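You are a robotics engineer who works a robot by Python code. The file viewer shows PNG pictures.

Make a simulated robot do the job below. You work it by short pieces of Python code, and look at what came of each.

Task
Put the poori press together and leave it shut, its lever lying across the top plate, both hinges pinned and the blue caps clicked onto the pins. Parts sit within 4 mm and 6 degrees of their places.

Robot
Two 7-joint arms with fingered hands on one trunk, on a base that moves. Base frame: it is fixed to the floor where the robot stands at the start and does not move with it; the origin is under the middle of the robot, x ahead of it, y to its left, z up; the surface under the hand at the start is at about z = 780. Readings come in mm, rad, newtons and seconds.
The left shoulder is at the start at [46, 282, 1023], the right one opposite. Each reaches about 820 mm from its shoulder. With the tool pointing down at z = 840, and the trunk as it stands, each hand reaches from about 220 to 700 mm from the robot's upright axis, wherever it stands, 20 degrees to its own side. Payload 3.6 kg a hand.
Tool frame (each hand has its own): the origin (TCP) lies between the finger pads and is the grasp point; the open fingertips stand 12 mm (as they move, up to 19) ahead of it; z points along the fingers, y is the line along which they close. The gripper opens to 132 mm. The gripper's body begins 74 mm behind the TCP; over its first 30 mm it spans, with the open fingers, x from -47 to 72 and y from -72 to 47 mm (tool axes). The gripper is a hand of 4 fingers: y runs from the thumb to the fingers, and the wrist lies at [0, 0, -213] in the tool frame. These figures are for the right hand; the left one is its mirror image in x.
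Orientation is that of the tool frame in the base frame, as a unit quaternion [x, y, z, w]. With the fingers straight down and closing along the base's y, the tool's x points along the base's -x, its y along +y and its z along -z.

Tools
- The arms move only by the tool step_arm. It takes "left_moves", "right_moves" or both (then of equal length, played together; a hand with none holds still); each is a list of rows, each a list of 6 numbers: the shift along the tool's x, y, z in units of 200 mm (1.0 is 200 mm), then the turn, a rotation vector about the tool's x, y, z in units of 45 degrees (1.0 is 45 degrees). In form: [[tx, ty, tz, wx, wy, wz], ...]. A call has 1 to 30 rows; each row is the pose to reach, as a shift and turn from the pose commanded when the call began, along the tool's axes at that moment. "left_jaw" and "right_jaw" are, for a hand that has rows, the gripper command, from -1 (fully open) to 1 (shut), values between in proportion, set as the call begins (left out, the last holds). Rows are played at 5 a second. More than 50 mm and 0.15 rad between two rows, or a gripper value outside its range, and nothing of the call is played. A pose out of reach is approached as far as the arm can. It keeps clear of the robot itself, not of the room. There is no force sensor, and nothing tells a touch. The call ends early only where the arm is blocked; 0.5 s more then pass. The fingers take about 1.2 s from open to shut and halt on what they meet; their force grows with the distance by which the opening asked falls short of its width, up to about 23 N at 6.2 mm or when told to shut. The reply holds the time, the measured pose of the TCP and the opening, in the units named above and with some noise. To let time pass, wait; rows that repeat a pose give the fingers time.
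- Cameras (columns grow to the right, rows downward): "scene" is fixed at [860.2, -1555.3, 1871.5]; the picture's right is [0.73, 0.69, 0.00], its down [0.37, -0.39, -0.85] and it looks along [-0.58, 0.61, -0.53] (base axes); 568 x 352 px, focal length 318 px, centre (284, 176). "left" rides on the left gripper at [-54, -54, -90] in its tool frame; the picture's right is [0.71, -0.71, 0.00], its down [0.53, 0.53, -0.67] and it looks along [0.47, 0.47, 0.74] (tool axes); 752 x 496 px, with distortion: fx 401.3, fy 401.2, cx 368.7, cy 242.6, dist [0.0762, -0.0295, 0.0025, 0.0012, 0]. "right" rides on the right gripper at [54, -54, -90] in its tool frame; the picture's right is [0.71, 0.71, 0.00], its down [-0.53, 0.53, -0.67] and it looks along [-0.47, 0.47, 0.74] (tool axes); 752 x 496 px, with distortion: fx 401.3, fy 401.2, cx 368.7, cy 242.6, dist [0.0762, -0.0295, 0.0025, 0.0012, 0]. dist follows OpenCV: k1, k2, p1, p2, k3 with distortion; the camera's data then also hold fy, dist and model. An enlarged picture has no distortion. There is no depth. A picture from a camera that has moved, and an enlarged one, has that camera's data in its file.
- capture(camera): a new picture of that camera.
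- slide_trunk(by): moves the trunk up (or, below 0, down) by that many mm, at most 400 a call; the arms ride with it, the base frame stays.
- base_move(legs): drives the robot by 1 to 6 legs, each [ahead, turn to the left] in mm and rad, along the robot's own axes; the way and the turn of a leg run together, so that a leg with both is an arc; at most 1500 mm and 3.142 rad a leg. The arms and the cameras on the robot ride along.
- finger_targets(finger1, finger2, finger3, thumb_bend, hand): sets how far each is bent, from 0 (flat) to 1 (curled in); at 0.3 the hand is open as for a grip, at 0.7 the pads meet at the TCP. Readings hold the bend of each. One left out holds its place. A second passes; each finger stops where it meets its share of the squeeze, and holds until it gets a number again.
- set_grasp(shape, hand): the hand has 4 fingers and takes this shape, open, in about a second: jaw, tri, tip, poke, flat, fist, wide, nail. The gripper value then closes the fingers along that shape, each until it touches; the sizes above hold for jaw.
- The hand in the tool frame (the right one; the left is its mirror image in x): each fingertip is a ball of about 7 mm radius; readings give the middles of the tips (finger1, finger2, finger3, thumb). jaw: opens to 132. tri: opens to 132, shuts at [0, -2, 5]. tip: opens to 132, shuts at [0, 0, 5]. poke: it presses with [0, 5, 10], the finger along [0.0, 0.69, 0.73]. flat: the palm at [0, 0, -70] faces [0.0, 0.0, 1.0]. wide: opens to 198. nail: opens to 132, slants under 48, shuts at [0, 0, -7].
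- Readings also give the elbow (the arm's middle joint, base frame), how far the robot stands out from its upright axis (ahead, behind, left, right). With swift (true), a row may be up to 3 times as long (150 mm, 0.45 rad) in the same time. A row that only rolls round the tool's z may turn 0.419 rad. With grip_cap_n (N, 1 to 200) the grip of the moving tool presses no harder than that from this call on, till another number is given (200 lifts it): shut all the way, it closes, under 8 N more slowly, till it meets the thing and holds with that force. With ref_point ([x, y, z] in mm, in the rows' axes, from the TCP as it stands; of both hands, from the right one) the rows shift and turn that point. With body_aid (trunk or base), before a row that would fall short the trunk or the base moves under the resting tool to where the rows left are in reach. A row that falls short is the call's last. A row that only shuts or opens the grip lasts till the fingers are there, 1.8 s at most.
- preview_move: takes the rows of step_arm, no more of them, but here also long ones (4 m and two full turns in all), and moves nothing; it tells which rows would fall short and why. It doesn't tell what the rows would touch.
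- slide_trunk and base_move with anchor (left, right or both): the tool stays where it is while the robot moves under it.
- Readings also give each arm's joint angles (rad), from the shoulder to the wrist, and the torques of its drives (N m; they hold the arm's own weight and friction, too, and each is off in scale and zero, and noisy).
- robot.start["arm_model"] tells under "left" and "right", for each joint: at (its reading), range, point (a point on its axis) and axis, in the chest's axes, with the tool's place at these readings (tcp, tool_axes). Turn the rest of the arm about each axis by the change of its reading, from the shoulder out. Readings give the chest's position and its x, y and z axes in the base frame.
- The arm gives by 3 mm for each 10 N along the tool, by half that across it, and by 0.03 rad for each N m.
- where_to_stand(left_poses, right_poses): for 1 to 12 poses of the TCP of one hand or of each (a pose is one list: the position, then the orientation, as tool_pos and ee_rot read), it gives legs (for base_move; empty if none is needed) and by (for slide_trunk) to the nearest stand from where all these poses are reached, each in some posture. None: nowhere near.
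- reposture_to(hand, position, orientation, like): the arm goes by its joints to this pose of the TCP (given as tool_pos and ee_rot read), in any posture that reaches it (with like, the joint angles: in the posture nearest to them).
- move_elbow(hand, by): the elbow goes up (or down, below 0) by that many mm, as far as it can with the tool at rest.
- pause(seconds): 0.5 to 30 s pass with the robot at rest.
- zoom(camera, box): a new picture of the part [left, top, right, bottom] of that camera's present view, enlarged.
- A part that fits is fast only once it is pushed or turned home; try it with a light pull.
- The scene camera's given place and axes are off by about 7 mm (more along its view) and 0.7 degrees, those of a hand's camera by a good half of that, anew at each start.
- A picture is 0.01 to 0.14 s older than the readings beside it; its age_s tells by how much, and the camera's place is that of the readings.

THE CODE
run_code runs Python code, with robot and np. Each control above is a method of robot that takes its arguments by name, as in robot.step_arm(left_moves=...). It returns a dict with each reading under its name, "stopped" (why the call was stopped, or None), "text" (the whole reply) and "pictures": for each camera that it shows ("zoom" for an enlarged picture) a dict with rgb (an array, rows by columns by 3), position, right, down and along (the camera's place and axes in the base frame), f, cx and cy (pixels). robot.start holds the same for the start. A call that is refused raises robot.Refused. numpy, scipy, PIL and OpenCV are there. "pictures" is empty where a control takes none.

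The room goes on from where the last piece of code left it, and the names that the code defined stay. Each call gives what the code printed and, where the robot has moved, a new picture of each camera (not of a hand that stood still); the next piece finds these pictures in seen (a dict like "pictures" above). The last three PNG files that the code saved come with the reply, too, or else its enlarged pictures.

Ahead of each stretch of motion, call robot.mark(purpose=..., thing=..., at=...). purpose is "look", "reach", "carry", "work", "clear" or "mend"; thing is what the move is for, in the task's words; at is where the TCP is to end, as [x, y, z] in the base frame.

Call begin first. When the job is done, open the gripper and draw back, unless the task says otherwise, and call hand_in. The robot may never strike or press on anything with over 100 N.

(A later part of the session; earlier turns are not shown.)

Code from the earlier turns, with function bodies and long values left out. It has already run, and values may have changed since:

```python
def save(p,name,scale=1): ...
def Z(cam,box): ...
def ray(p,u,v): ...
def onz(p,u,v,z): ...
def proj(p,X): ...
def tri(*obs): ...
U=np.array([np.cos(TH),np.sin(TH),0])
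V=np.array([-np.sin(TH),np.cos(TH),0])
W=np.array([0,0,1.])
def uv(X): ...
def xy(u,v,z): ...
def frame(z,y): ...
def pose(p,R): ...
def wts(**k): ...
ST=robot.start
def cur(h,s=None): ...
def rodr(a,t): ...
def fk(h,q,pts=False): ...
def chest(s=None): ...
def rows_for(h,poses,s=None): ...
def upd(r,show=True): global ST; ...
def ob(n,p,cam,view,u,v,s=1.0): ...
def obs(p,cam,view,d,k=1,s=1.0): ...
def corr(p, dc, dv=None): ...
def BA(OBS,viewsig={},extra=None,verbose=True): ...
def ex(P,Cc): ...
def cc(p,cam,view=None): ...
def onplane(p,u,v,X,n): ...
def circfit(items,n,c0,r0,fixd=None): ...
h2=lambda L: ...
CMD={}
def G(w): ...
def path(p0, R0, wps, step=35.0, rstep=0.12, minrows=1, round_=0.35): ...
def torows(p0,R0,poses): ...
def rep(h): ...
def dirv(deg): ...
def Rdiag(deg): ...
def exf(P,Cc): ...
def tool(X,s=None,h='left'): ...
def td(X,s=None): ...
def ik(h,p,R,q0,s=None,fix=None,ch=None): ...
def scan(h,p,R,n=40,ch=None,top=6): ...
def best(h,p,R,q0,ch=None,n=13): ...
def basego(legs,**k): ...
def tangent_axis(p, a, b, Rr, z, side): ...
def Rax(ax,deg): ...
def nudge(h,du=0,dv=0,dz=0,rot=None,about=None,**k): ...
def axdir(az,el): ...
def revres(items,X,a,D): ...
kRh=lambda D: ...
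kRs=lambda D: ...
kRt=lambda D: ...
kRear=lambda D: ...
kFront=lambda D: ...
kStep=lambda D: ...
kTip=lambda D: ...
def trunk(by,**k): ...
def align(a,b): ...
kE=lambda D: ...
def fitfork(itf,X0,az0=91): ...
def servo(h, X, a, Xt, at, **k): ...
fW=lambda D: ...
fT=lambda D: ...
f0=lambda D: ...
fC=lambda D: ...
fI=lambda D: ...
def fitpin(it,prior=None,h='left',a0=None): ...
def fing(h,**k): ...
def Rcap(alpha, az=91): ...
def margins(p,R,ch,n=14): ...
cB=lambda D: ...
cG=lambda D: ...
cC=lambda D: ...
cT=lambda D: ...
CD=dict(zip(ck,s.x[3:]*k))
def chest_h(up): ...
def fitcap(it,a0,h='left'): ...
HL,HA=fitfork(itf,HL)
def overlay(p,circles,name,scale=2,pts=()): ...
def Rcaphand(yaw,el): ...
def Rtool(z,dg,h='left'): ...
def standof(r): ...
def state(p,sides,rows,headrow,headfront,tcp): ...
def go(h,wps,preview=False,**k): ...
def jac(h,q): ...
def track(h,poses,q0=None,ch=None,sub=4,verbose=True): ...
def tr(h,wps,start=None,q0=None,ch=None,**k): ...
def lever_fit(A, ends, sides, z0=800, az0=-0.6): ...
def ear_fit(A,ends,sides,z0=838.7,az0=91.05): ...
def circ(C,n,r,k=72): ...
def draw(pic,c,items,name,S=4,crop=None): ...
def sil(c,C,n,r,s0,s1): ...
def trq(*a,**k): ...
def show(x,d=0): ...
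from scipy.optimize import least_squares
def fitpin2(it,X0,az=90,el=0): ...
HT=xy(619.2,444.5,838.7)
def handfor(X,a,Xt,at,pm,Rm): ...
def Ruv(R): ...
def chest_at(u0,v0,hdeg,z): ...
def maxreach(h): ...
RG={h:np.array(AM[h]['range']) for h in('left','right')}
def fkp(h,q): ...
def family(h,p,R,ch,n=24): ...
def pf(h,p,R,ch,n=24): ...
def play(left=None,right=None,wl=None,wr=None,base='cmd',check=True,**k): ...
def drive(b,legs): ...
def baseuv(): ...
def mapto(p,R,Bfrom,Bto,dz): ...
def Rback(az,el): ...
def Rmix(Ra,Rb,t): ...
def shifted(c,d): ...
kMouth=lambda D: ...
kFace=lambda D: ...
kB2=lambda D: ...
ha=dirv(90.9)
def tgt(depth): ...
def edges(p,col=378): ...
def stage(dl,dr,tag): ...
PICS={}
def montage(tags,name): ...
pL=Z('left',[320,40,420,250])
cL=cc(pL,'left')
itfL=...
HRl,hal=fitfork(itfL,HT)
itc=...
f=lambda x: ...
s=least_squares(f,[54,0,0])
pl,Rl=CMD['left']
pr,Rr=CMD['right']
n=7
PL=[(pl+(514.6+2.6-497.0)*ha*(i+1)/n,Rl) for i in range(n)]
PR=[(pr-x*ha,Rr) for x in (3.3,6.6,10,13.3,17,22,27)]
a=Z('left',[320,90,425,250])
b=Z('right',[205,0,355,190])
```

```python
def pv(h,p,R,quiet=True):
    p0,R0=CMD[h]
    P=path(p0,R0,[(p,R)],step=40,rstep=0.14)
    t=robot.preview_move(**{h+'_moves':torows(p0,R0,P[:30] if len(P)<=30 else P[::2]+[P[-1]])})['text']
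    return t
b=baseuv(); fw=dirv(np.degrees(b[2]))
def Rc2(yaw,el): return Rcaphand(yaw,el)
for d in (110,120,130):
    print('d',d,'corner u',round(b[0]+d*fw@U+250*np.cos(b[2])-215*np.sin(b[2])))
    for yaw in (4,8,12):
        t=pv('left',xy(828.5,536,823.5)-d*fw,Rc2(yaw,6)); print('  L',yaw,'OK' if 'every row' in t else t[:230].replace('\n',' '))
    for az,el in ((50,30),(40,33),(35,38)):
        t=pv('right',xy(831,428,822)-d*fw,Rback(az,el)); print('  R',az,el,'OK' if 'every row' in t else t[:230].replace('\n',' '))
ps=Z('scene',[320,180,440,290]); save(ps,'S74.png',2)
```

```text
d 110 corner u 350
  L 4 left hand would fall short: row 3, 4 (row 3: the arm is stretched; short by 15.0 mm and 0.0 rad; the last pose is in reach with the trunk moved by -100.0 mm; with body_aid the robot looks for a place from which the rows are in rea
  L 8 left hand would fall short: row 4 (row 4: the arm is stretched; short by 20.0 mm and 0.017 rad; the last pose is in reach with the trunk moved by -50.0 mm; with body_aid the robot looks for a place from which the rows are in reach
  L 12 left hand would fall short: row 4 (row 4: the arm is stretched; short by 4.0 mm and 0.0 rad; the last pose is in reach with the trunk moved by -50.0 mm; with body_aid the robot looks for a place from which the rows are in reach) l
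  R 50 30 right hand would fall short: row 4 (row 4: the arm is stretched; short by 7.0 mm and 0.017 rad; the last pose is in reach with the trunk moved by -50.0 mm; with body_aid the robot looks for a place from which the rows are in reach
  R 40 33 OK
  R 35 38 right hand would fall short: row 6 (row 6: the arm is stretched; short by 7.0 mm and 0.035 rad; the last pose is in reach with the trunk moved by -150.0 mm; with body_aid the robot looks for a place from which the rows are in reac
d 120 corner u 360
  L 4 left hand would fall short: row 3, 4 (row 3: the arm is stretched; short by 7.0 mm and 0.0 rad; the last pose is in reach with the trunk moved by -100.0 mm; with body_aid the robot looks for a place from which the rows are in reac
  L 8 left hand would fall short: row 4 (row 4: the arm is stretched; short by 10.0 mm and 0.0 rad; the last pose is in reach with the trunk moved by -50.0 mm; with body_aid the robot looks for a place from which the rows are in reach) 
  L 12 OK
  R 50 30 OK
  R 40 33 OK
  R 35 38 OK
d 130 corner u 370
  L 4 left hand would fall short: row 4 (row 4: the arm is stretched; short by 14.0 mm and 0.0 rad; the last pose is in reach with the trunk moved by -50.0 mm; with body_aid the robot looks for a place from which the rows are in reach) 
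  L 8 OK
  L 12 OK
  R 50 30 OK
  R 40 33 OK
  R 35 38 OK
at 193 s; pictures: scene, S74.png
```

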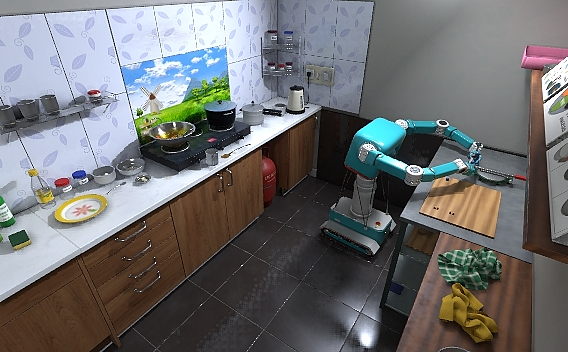

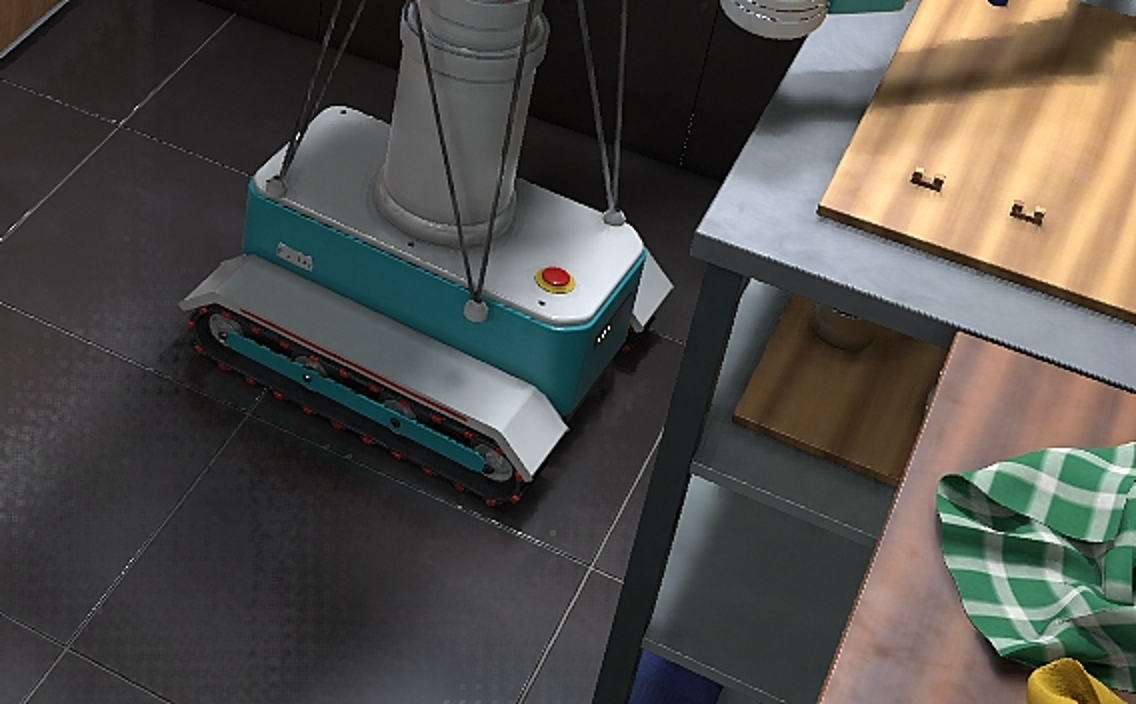

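```python
def Rback2(az,el):
    z=axdir(az,-el); L=dirv(az+90); Up=np.cross(z,L); 
    if Up[2]<0: Up=-Up
    x=-L; y=np.cross(z,x); return np.array([x,y,z]).T
print(Ruv(Rback2(44,27)).round(2))
Rf=Rcaphand(7,5); a_t=Rf.T@(-HA); print('tilt',np.degrees(np.arccos(a_t[2])),a_t)
def Rpick(yawdeg,k):
    R0=Rdiag(yawdeg); v=np.array([a_t[0]*k,a_t[1]*k,1.0]); v/=np.linalg.norm(v)
    return align(R0@v,-W)@R0
RP=Rpick(75,1.2); print(Ruv(RP).round(2))
CB=xy(500.5,281.5,792)
pl,Rl=CMD['left']; pr,Rr=CMD['right']
def simrows(h,P,q0=None,ch=None):
    ch=ch or chest(); q=np.array(ST[h+'_joint angles']) if q0 is None else q0; out=[]
    for p,R in P:
        q,e=ik(h,p,R,q,ch=ch); pts=[ch[0]+ch[1]@x for x in fkp(h,q)[2]]
        out.append((q,e,pts,p,R))
    return out
def summ(o,h):
    m=min(min((x[0]-RG[h][:,0]).min(),(RG[h][:,1]-x[0]).min()) for x in o)
    print(h,'n',len(o),'q',o[-1][0].round(2),'err %.1f'%max(x[1] for x in o),'margin %.2f'%m,'elbow',uv(o[-1][2][3]).round(),'min z',round(min(x[2][3][2] for x in o)),'max v',round(max(uv(x[2][3])[1] for x in o)))
def segd(a,b,c,d):
    t=np.linspace(0,1,12); A=a+(b-a)*t[:,None]; B=c+(d-c)*t[:,None]; return np.linalg.norm(A[:,None]-B[None],axis=2).min()
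def armgap(oL,oR):
    g=[]
    for i in range(max(len(oL),len(oR))):
        l=oL[min(i,len(oL)-1)]; r_=oR[min(i,len(oR)-1)]
        sl=[(l[2][3],l[2][5]),(l[2][5],l[3]),(l[3]+l[4]@[0,0,-90],l[3]+l[4]@[-54,-54,-90])]; sr=[(r_[2][3],r_[2][5]),(r_[2][5],r_[3]),(r_[3]+r_[4]@[0,0,-90],r_[3]+r_[4]@[54,-54,-90])]
        g.append(min(segd(*a,*b) for a in sl for b in sr))
    return np.round(g)
for yawp in (45,75,100):
    RP=Rpick(yawp,1.2)
    PL=[(pl-2.4*ha,Rl)]*3+[(pl+4*ha,Rl),(pl+16*ha+6*W,Rl)]
    PL+=path(*PL[-1],[(xy(605,545,895),Rmix(Rl,RP,0.15)),(xy(540,420,900),Rmix(Rl,RP,0.7)),(CB+48*W,RP)],step=30,rstep=0.12)
    PR=[(pr-6*ha,Rr)]+path(pr-6*ha,Rr,[(xy(620,340,875),Rr),(xy(650,130,905),Rback2(44,27))],step=24)
    oL=simrows('left',PL); oR=simrows('right',PR); summ(oL,'left'); summ(oR,'right'); print(armgap(oL,oR))
```

```text
[[ 0.69 -0.33  0.64]
 [-0.72 -0.32  0.62]
 [ 0.   -0.89 -0.45]]
tilt 8.581516841935697 [ 0.02 -0.15  0.99]
[[-0.5   0.85  0.17]
 [ 0.87  0.49  0.06]
 [-0.03  0.17 -0.98]]
left n 23 q [ 2.32  0.35 -1.76  1.12 -1.04  1.32 -1.92] err 0.0 margin 0.46 elbow [ 337.  547. 1077.] min z 915 max v 837
right n 16 q [ 1.63  1.12 -1.13  1.36  2.02 -0.66  2.73] err 0.0 margin 0.28 elbow [ 251. -117.  958.] min z 898 max v 27
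[114. 120. 137. 163. 193. 215. 239. 260. 274. 282. 289. 297. 306. 314. 322. 316. 301. 283. 265. 250. 236. 224. 220.]
left n 23 q [ 2.32  0.28 -1.77  1.01 -1.04  1.43 -1.43] err 0.0 margin 0.46 elbow [ 332.  525. 1068.] min z 915 max v 841
right n 16 q [ 1.63  1.12 -1.13  1.36  2.02 -0.66  2.73] err 0.0 margin 0.28 elbow [ 251. -117.  958.] min z 898 max v 27
[114. 120. 137. 163. 193. 215. 239. 259. 272. 280. 288. 295. 304. 312. 319. 311. 288. 264. 240. 218. 199. 185. 181.]
left n 23 q [ 2.28  0.21 -1.71  0.86 -1.08  1.57 -1.04] err 0.0 margin 0.44 elbow [ 331.  507. 1051.] min z 915 max v 847
right n 16 q [ 1.63  1.12 -1.13  1.36  2.02 -0.66  2.73] err 0.0 margin 0.28 elbow [ 251. -117.  958.] min z 898 max v 27
[114. 120. 137. 163. 193. 215. 239. 259. 273. 280. 288. 296. 304. 312. 318. 300. 274. 247. 221. 195. 173. 155. 150.]
at 193 s; pictures: none, as the robot has not moved
```

```python
RP=Rpick(45,1.2)
PL1=[(pl-2.4*ha,Rl)]*3+[(pl+4*ha,Rl),(pl+16*ha+6*W,Rl)]
PL1+=path(*PL1[-1],[(xy(605,545,895),Rmix(Rl,RP,0.15)),(xy(540,420,900),Rmix(Rl,RP,0.7)),(CB+48*W,RP)],step=30,rstep=0.12)
PR1=[(pr-6*ha,Rr)]+path(pr-6*ha,Rr,[(xy(620,340,875),Rr),(xy(650,130,905),Rback2(44,27))],step=24)
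oL=simrows('left',PL1+[(CB+15*W,RP)]); oR=simrows('right',PR1)
D=128
LRdy=(xy(828,562,880)-D*fw,Rf); RRdy=(xy(824,395,878)-D*fw,Rback2(44,27))
PL2=[(CB+22*W,RP),(CB+40*W,RP)]; PL2+=path(*PL2[-1],[(xy(520,340,890),Rmix(RP,Rf,0.1)),(xy(610,500,905),Rmix(RP,Rf,0.6)),LRdy],step=30)
PR2=[PR1[-1]]*7+path(*PR1[-1],[RRdy],step=24)
oL2=simrows('left',PL2,oL[-1][0]); oR2=simrows('right',PR2,oR[-1][0]); summ(oL2,'left'); summ(oR2,'right'); print(armgap(oL2,oR2))
c0=chest()
for dz in (0,-30):
    pit=np.arcsin(0.203)+0.0008*(-dz); hdg=np.degrees(b[2]); lf=np.cross(W,fw)
    ch2=(c0[0]+D*fw+dz*W+0.16*(-dz)*fw,np.array([fw*np.cos(pit)-W*np.sin(pit),lf,fw*np.sin(pit)+W*np.cos(pit)]).T)
    a=(LRdy[0]+D*fw,Rf); r_=(RRdy[0]+D*fw,RRdy[1])
    oL3=simrows('left',path(*a,[(xy(828,536,823.5),Rf),(xy(828,516,823.5),Rf)],step=8),oL2[-1][0],ch2); oR3=simrows('right',path(*r_,[(xy(827,405,824),r_[1]),(xy(827,420,824),r_[1])],step=8),oR2[-1][0],ch2)
    print(dz); summ(oL3,'left'); summ(oR3,'right'); print([uv(x).round().tolist() for x in oL3[-1][2]])
```

```text
left n 21 q [ 1.62  0.75 -1.41  0.19  0.09  1.54 -2.41] err 3.3 margin 0.16 elbow [384. 719. 909.] min z 909 max v 790
right n 22 q [ 2.06  0.42 -1.78  0.92  2.23 -0.31  3.  ] err 0.0 margin 0.00 elbow [ 329.  105. 1008.] min z 958 max v 105
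[224. 221. 223. 230. 238. 249. 261. 268. 266. 263. 260. 257. 254. 248. 239. 229. 218. 208. 199. 189. 174. 167.]
0
left n 13 q [ 1.57  0.65 -1.64  0.19  0.32  1.47 -2.52] err 2.7 margin 0.16 elbow [514. 683. 879.] min z 879 max v 706
right n 11 q [ 1.98  0.3  -1.78  0.81  2.22 -0.25  2.98] err 0.0 margin 0.01 elbow [461. 119. 971.] min z 971 max v 119
[[178.0, 576.0, 905.0], [207.0, 636.0, 920.0], [298.0, 658.0, 911.0], [514.0, 683.0, 879.0], [605.0, 715.0, 875.0], [798.0, 726.0, 842.0], [806.0, 672.0, 837.0]]
-30
left n 13 q [ 1.59  0.83 -1.4   0.52  0.09  1.31 -2.46] err 0.0 margin 0.30 elbow [510. 730. 873.] min z 872 max v 732
right n 11 q [ 2.08  0.34 -1.83  0.86  2.27 -0.26  3.  ] err 0.0 margin 0.00 elbow [462. 116. 966.] min z 966 max v 116
[[182.0, 576.0, 875.0], [212.0, 635.0, 889.0], [298.0, 672.0, 886.0], [510.0, 730.0, 873.0], [605.0, 748.0, 866.0], [798.0, 726.0, 842.0], [806.0, 672.0, 837.0]]
at 193 s; pictures: none, as the robot has not moved
```

```python
def Rback3(az,el):
    z=axdir(az,-el); L=dirv(az+90); y=-L; x=np.cross(y,z); return np.array([x,y,z]).T
print(Ruv(Rback3(44,27)).round(2))
PR1=[(pr-6*ha,Rr)]+path(pr-6*ha,Rr,[(xy(620,340,880),Rr),(xy(650,140,930),Rback3(44,27))],step=22)
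oL=simrows('left',PL1); oR=simrows('right',PR1); summ(oL,'left'); summ(oR,'right'); print(armgap(oL,oR))
robot.mark(purpose='reach',thing='second blue cap',at=[float(x) for x in CB+15*W])
play(left=PL1,right=PR1,wl=33)
p75=Z('left',[300,80,450,230]); save(p75,'L75.png',2)
ps=Z('scene',[460,150,525,195]); save(ps,'S75.png',2)
```

```text
[[ 0.33  0.69  0.64]
 [ 0.32 -0.72  0.62]
 [ 0.89  0.   -0.45]]
left n 23 q [ 2.32  0.35 -1.76  1.12 -1.04  1.32 -1.92] err 0.0 margin 0.46 elbow [ 337.  547. 1077.] min z 915 max v 837
right n 17 q [ 1.56  1.04 -0.89  1.34  1.82 -0.81  1.26] err 0.0 margin 0.93 elbow [ 263. -107.  940.] min z 898 max v 27
[114. 119. 134. 158. 187. 206. 227. 246. 257. 263. 269. 276. 282. 289. 287. 278. 260. 238. 218. 203. 195. 185. 178.]
t 198.2 stopped None left uv [499.72 281.62 838.7 ] z [0.172, -0.031, -0.985] y [0.985, 0.003, 0.172] w 34.8 bend [0.6, 0.61, 0.6, 0.59]
  err [-0.78  0.12 -1.3 ] [-0.08  0.08 -0.02]
  tips [[-23.7, 0.0, 5.1], [0.0, 23.4, 5.2], [23.0, -0.1, 4.5], [0.1, -22.6, 5.0]] 
  q [2.372, 0.333, -1.876, 1.119, -0.92, 1.262, -1.957] tq [14.8, 7.8, 2.27, -3.82, -0.31, -0.09, 0.09] elbow [ 325.54  540.11 1094.5 ] chest [  9.14 377.19 910.8 ]
t 198.2 stopped None right uv [649.7  138.68 931.1 ] z [0.64, 0.617, -0.457] y [0.696, -0.718, 0.005] w 0.0 bend [0.7, 0.7, 0.7, 0.71]
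  err [-0.3  -1.32  1.1 ] [-0.35 -0.08  0.11]
  tips [[4.7, -0.4, 5.4], [0.2, 6.4, 7.3], [-4.3, -0.6, 6.0], [0.1, -4.6, 3.5]] 
  q [1.567, 1.049, -0.908, 1.337, 1.829, -0.812, 1.258] tq [12.35, 4.17, 5.12, 0.54, 0.2, 0.58, -0.07] elbow [ 261.2  -106.39  945.3 ] chest [  9.14 377.19 910.8 ]
at 198 s; pictures: scene, right, left, L75.png, S75.png
```

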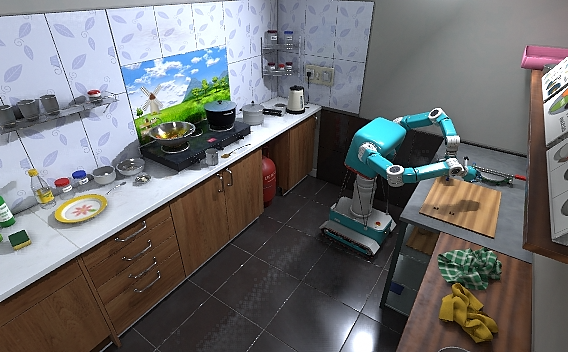

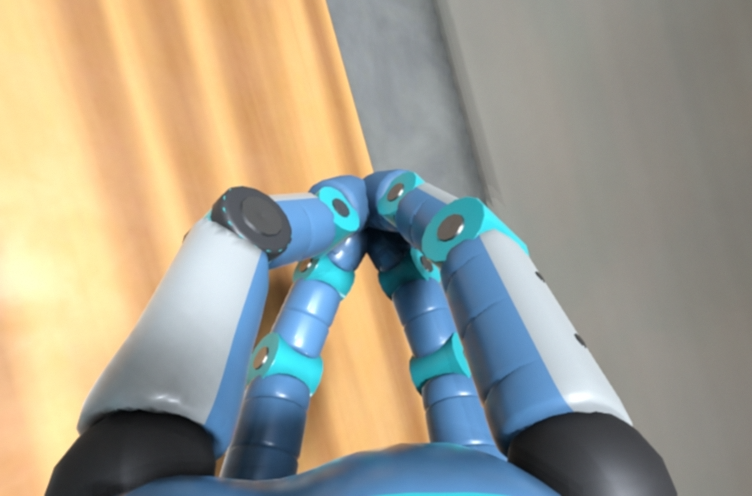

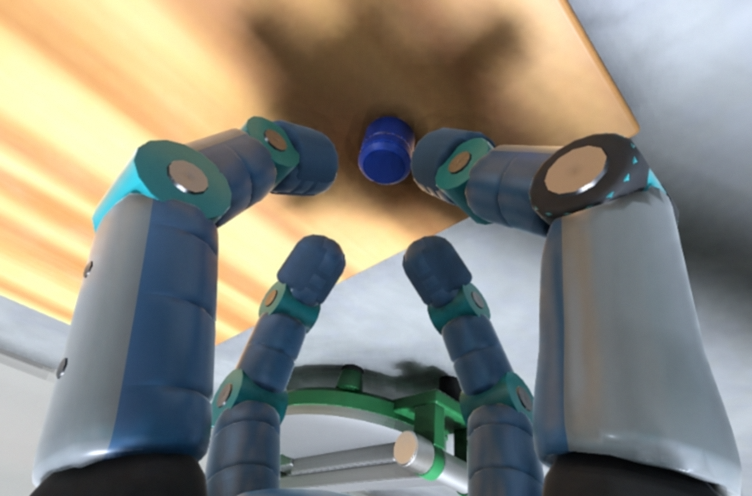

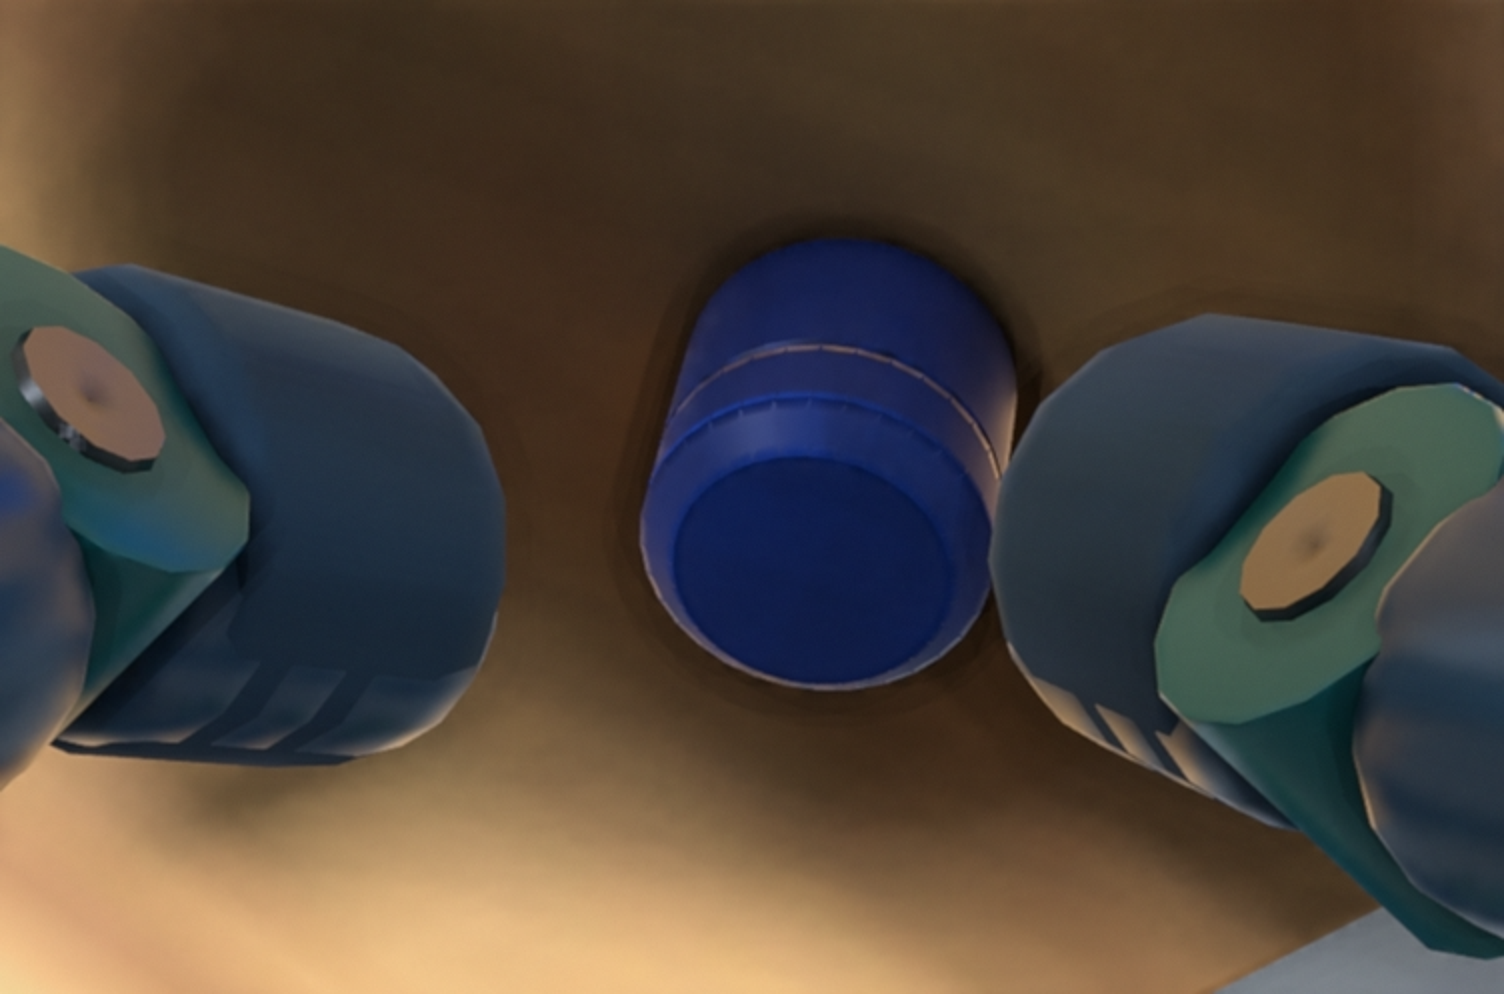

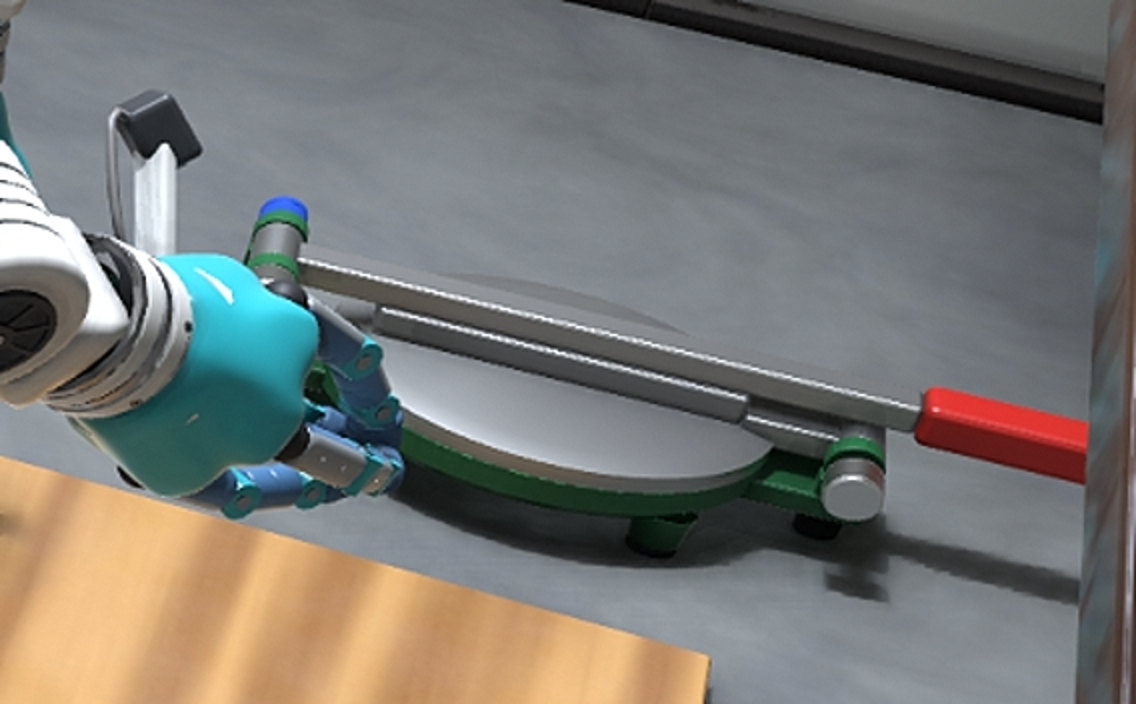

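```python
c=cc(p75,'left')
it=[(c,'rim',cB,[(845,238)]),(c,'rim',cG,[(815,344),(950,400)]),(c,'rim',cC,[(808,397),(640,535),(825,690),(960,640)]),(c,'rim',cT,[(673,565),(951,575),(808,456),(820,684)])]
s=least_squares(lambda x: revres(it,x,W,CD),CB); X=s.x
print(uv(X),np.abs(s.fun).max())
print('at z 792.5:',uv(onz(c,812/2,570/2,792.5+16.4)))
print(uv(cur('left')[0]),uv(CMD['left'][0]))
```

```text
[499.53 282.03 793.8 ] 0.40243133374580453
at z 792.5: [500.03 282.42 808.9 ]
[499.72 281.62 838.7 ] [500.5 281.5 840. ]
at 198 s; pictures: none, as the robot has not moved
```

```python
trunk(-30)
rep('left');rep('right'); print(baseuv())
p76=Z('left',[305,150,445,290]); save(p76,'L76.png',2)
```

```text
chest [ 16.73 377.44 881.5 ] [0.9665, 0.0936, -0.2391] None
t 199.2 stopped None left uv [499.86 283.43 810.3 ] z [0.175, -0.034, -0.984] y [0.985, 0.002, 0.175] w 34.9 bend [0.6, 0.61, 0.6, 0.59]
  err [0. 0. 0.] [0. 0. 0.]
  tips [[-23.7, 0.0, 5.1], [0.0, 23.4, 5.2], [23.0, -0.1, 4.5], [0.1, -22.6, 5.0]] 
  q [2.182, 0.387, -1.454, 1.173, -1.333, 1.499, -1.806] tq [14.38, 5.93, 3.49, -2.62, -0.32, -0.08, 0.05] elbow [ 366.47  565.67 1010.7 ] chest [ 16.73 377.44 881.5 ]
t 199.2 stopped None right uv [646.97 138.8  904.7 ] z [0.642, 0.616, -0.456] y [0.695, -0.719, 0.008] w 0.0 bend [0.7, 0.7, 0.7, 0.71]
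  err [0. 0. 0.] [0. 0. 0.]
  tips [[4.7, -0.4, 5.4], [0.2, 6.4, 7.3], [-4.3, -0.6, 6.0], [0.1, -4.6, 3.5]] 
  q [1.393, 0.869, -0.419, 1.381, 1.466, -1.101, 1.321] tq [11.56, 4.43, 3.69, 1.6, 0.14, 0.61, -0.12] elbow [285.76 -89.57 846.3 ] chest [ 16.73 377.44 881.5 ]
(np.float64(-29.611016037402432), np.float64(380.13418384727345), np.float64(-0.09898621771937624))
at 199 s; pictures: scene, right, left, L76.png
```

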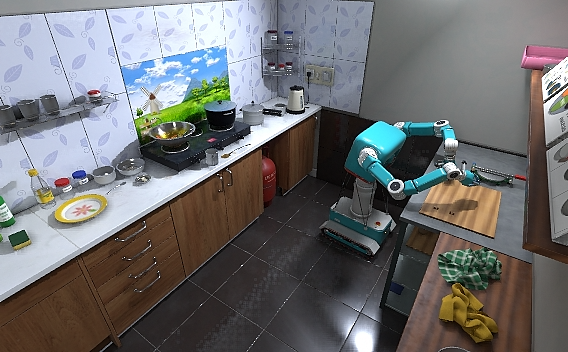

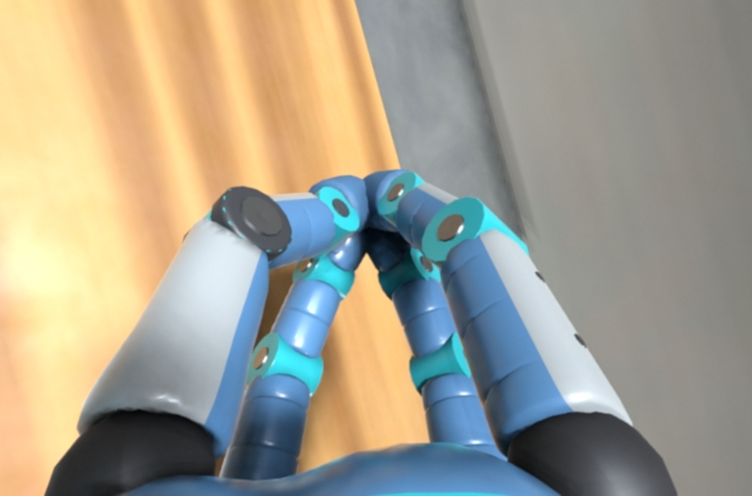

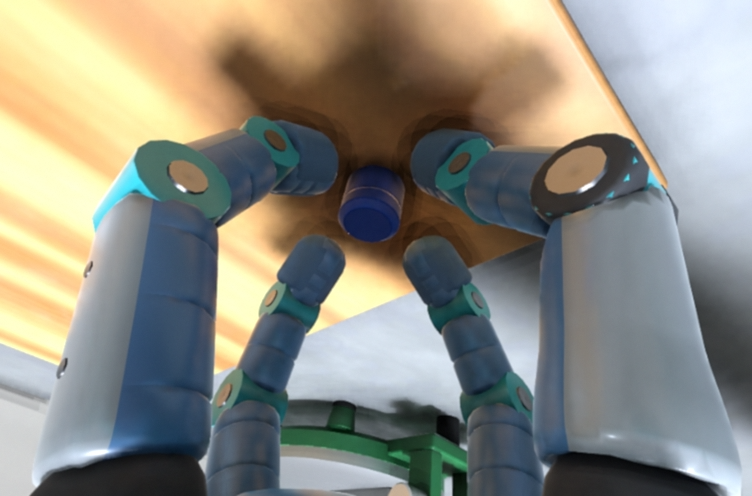

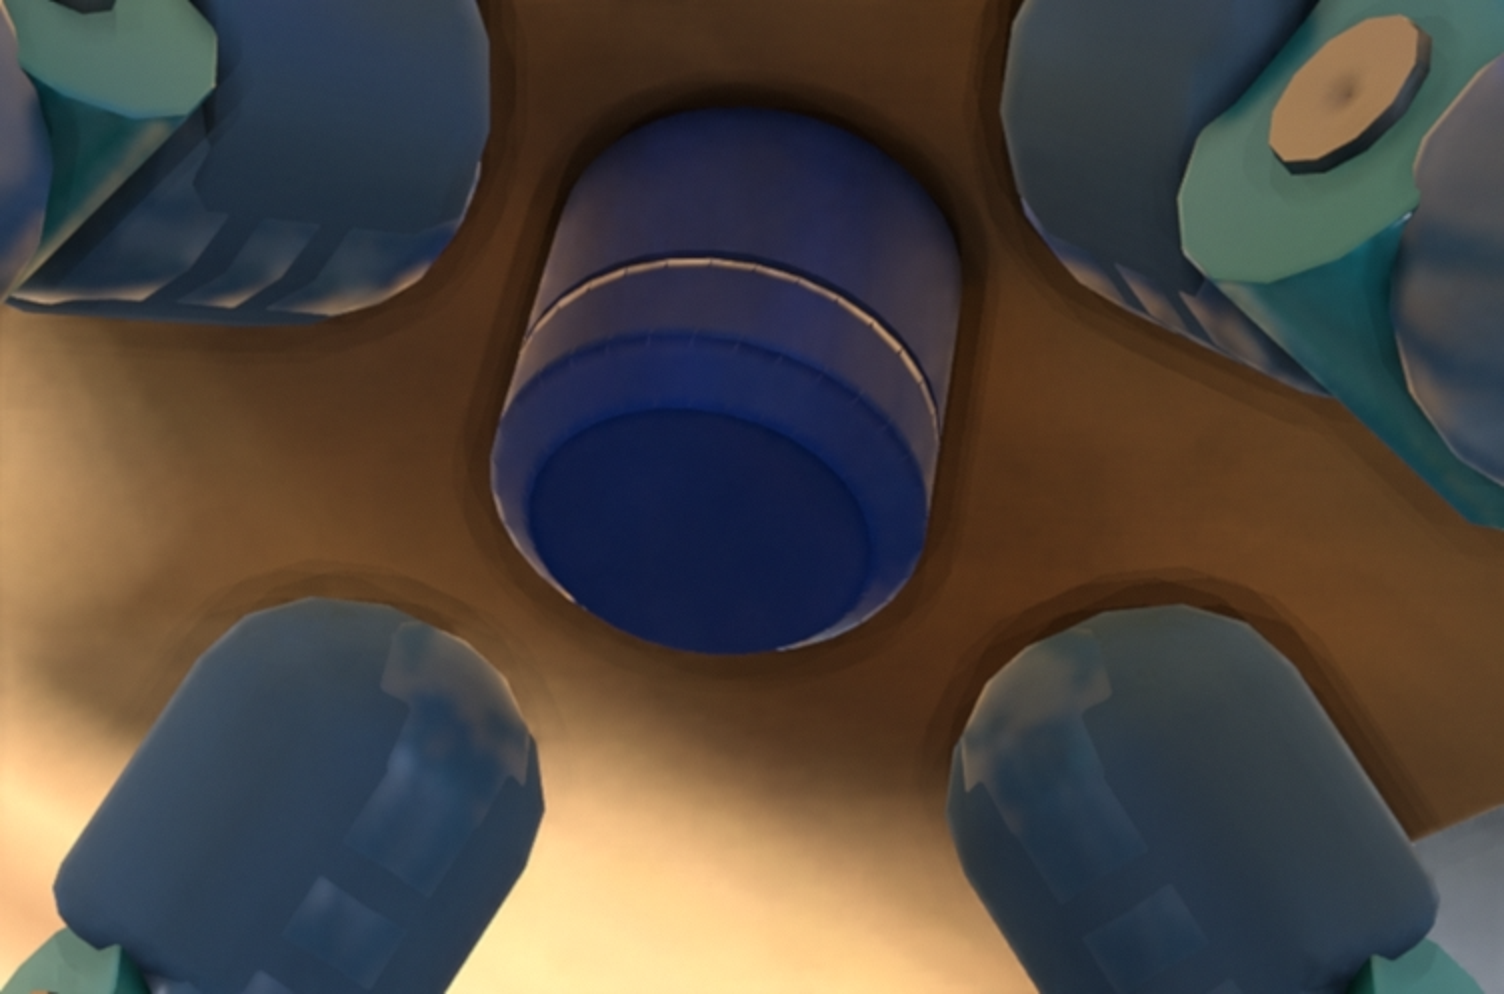

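```python
c=cc(p76,'left')
it=[(c,'rim',cB,[(745,106)]),(c,'rim',cG,[(705,258),(900,348)]),(c,'rim',cC,[(690,332),(490,470),(928,520)]),(c,'rim',cT,[(529,510),(872,552),(680,409),(730,654)])]
s=least_squares(lambda x: revres(it,x,W,CD),CB); X=s.x
pm,Rm=cur('left')[:2]
Tm=pm+Rm@np.array([0,0,4.7])
print(uv(X),np.abs(s.fun).max(),'tips centre',uv(Tm),'rel',uv(Tm)-uv(X))
print('top at 808.9:',uv(onz(c,701/2,531/2,792.5+16.4)))
```

```text
[499.74 282.03 792.36] 0.35980177506064703 tips centre [500.69 283.27 805.68] rel [ 0.95  1.24 13.31]
top at 808.9: [499.23 281.7  808.9 ]
at 199 s; pictures: none, as the robot has not moved
```

```python
pc,Rc=CMD['left']
pn=pc-1.1*U-1.3*V-2.3*W
play(left=[(pn,Rc)]*6,wl=0,grip_cap_n=8)
p77=Z('left',[305,150,445,290]); save(p77,'L77.png',2)
```

```text
t 200.8 stopped None left uv [496.97 281.14 807.6 ] z [0.174, -0.032, -0.984] y [0.985, 0.001, 0.174] w 16.2 bend [0.66, 0.67, 0.66, 0.65]
  err [-1.79 -0.99 -0.4 ] [0.09 0.07 0.01]
  tips [[-12.7, 0.5, 5.5], [-0.3, 13.0, 3.6], [12.4, -0.2, 5.3], [0.2, -13.0, 5.2]] 
  q [2.18, 0.386, -1.457, 1.182, -1.335, 1.492, -1.798] tq [15.04, 6.63, 3.98, -2.06, -0.25, -0.01, 0.06] elbow [ 367.06  560.87 1009.5 ] chest [ 17.12 377.37 881.2 ]
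at 201 s; pictures: scene, left, L77.png
```

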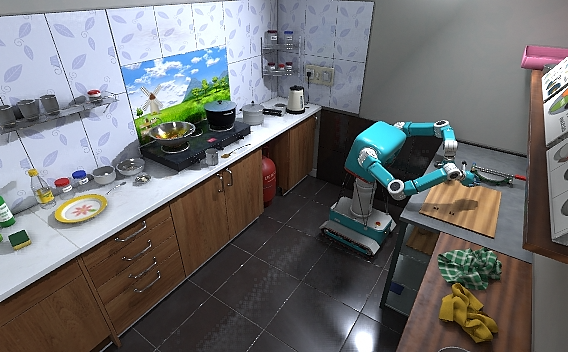

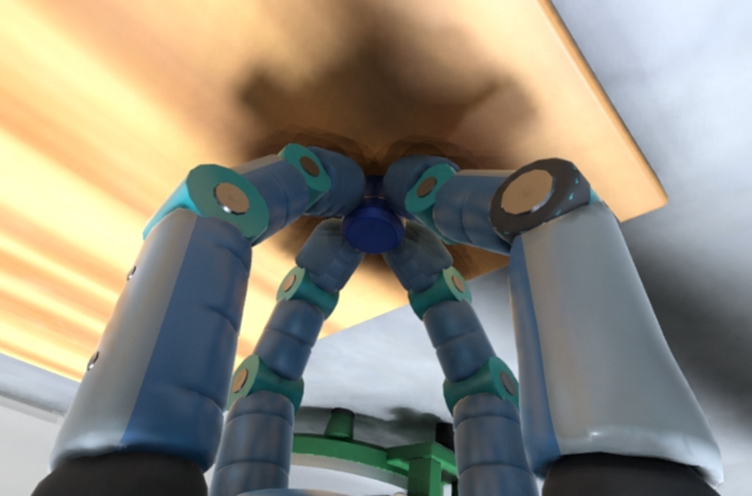

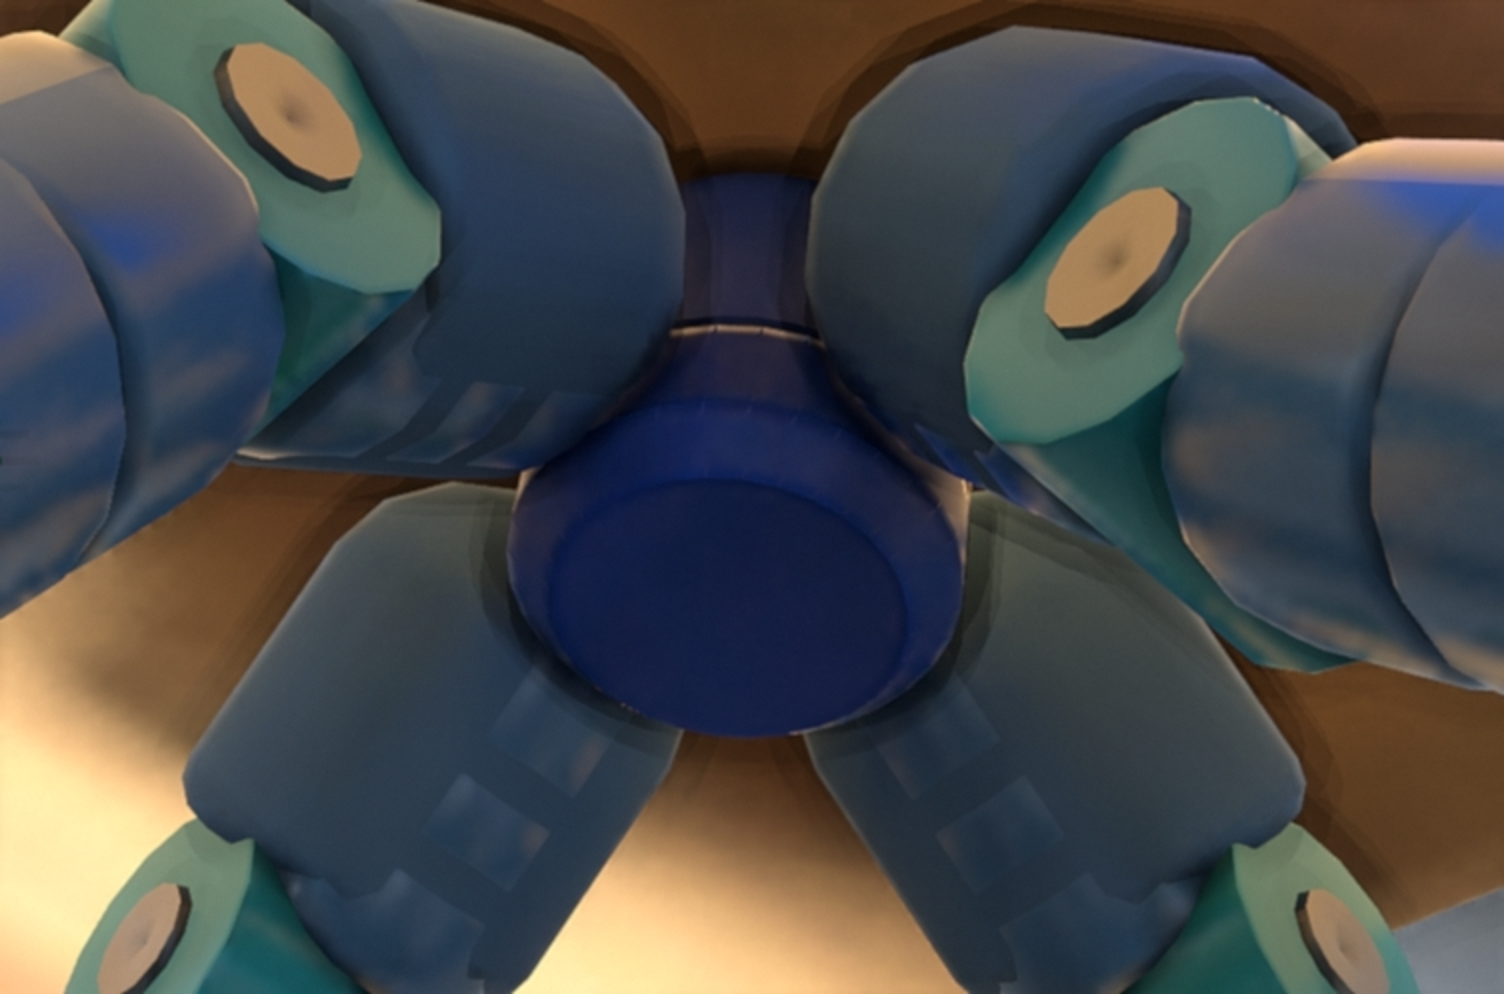

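```python
c=cc(p77,'left')
it=[(c,'rim',kB2,[(750,173)]),(c,'rim',cG,[(735,325)]),(c,'rim',cC,[(725,400),(508,555),(965,580)]),(c,'rim',cT,[(549,595),(908,618),(718,479),(745,737)])]
pm,Rm=cur('left')[:2]
f=lambda x: revres(it,x[:3],np.array([x[3],x[4],1])/np.sqrt(1+x[3]**2+x[4]**2),CD)
s=least_squares(f,np.r_[X,0,0],x_scale=[1,1,1,.05,.05]); aw=np.r_[s.x[3:],1]; aw/=np.linalg.norm(aw)
print(uv(s.x[:3]),td(s.x[:3]),'a_t',Rm.T@(-aw),np.round(s.fun,2))
pl,Rl=CMD['left']; pr,Rr=CMD['right']
LRdy=(xy(826,560,872)-D*fw,Rf); RRdy=(xy(822,392,872)-D*fw,Rback3(44,27))
PL2=[(pl+7*W,Rl),(pl+24*W,Rl)]; PL2+=path(*PL2[-1],[(xy(520,340,890),Rmix(Rl,Rf,0.1)),(xy(610,500,905),Rmix(Rl,Rf,0.6)),LRdy],step=30)
PR2=[(pr,Rr)]*6+path(pr,Rr,[RRdy],step=20)
oL2=simrows('left',PL2); summ(oL2,'left')
oR2=simrows('right',PR2); summ(oR2,'right'); print(armgap(oL2,oR2))
print([uv(x[2][3]).round().tolist() for x in oL2[::3]])
c0=chest(); ch2=(c0[0]+D*fw,c0[1])
a=(LRdy[0]+D*fw,Rf); r_=(RRdy[0]+D*fw,RRdy[1])
oL3=simrows('left',path(*a,[(xy(828,536,823.5),Rf),(xy(828,514,823.5),Rf)],step=8),oL2[-1][0],ch2); oR3=simrows('right',path(*r_,[(xy(827,405,824),r_[1]),(xy(827,420,824),r_[1])],step=8),oR2[-1][0],ch2)
summ(oL3,'left'); summ(oR3,'right')
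```

```text
[496.59 280.95 795.07] [-1.65  1.95 12.27] a_t [ 0.05 -0.13  0.99] [ 0.06 -0.13 -0.16 -0.19 -0.19  0.28  0.28  0.24  0.02]
left n 21 q [ 1.55  0.85 -0.86  0.45 -0.42  1.44 -2.27] err 0.0 margin 0.42 elbow [381. 754. 878.] min z 878 max v 793
right n 23 q [ 1.73  0.36 -0.83  0.98  1.21 -0.79  1.62] err 0.0 margin 0.76 elbow [347.  92. 886.] min z 848 max v 92
[179. 177. 181. 182. 185. 195. 205. 210. 216. 224. 234. 245. 246. 243. 238. 230. 223. 216. 210. 203. 190. 174. 168.]
[[367.0, 563.0, 1012.0], [368.0, 590.0, 1027.0], [374.0, 662.0, 1024.0], [372.0, 734.0, 992.0], [364.0, 780.0, 956.0], [363.0, 793.0, 921.0], [373.0, 776.0, 887.0]]
left n 12 q [ 1.47  0.78 -0.86  0.55 -0.42  1.31 -2.32] err 0.0 margin 0.42 elbow [509. 732. 849.] min z 849 max v 741
right n 10 q [ 1.7   0.26 -0.87  0.89  1.16 -0.7   1.61] err 0.0 margin 0.67 elbow [473. 106. 866.] min z 864 max v 106
at 201 s; pictures: none, as the robot has not moved
```

```python
robot.mark(purpose='carry',thing='second blue cap',at=[float(x) for x in xy(828,528,823)])
r=robot.move_elbow(hand='right',by=85); upd(r,False); print(r['stopped'],uv(ST['right_elbow']))
pr,Rr=CMD['right']
PR2=[(pr,Rr)]*6+path(pr,Rr,[RRdy],step=20)
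oR2=simrows('right',PR2); summ(oR2,'right'); print(armgap(oL2,oR2).min())
play(left=PL2,right=PR2)
r=robot.move_elbow(hand='left',by=40); upd(r,False); print(r['stopped']); rep('left')
p78=Z('left',[305,150,445,290]); save(p78,'L78.png',2)
ps=Z('scene',[380,105,510,205]); save(ps,'S78.png',2)
```

```text
None [ 259.19 -116.19  927.3 ]
right n 23 q [ 1.93  0.47 -1.32  0.99  1.59 -0.54  1.7 ] err 0.0 margin 0.87 elbow [344.  80. 946.] min z 930 max v 80
168.0
t 207.3 stopped None left uv [699.42 572.16 871.8 ] z [0.139, -0.986, -0.088] y [0.69, 0.16, -0.706] w 15.4 bend [0.67, 0.66, 0.67, 0.65]
  err [ 0.8  -0.49 -0.2 ] [ 0.05  0.16 -0.04]
  tips [[-12.7, 0.5, 5.5], [-0.2, 12.8, 5.3], [12.8, 0.2, 4.6], [0.2, -13.0, 5.2]] 
  q [1.546, 0.857, -0.813, 0.49, -0.463, 1.424, -2.238] tq [16.48, 6.88, 2.26, 1.46, 0.5, -0.09, 0.05] elbow [379.12 760.23 874.5 ] chest [ 18.24 377.35 876.5 ]
t 207.3 stopped None right uv [695.89 405.67 870.3 ] z [0.644, 0.619, -0.449] y [0.693, -0.721, -0.001] w 0.0 bend [0.7, 0.7, 0.7, 0.71]
  err [ 1.26  1.02 -1.7 ] [ 0.24 -0.21 -0.17]
  tips [[4.7, -0.4, 5.4], [0.2, 6.4, 7.3], [-4.3, -0.6, 6.0], [0.1, -4.6, 3.5]] 
  q [1.897, 0.459, -1.223, 0.981, 1.52, -0.59, 1.691] tq [14.32, 5.05, 4.67, 1.0, -0.15, 0.71, -0.03] elbow [347.69  81.25 931.  ] chest [ 18.24 377.35 876.5 ]
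None
t 209.2 stopped None left uv [699.58 571.92 871.5 ] z [0.139, -0.986, -0.088] y [0.69, 0.16, -0.706] w 15.3 bend [0.67, 0.66, 0.67, 0.65]
  err [ 0.95 -0.73 -0.5 ] [ 0.05  0.16 -0.04]
  tips [[-12.7, 0.5, 5.5], [-0.2, 12.8, 5.3], [12.8, 0.2, 4.6], [0.2, -13.0, 5.2]] 
  q [1.745, 0.897, -1.765, 0.469, 0.4, 1.428, -2.459] tq [16.64, 6.34, 2.44, -2.41, 0.46, 0.06, 0.06] elbow [379.62 752.8  914.1 ] chest [ 17.17 376.03 881.5 ]
at 209 s; pictures: scene, right, left, L78.png, S78.png
```

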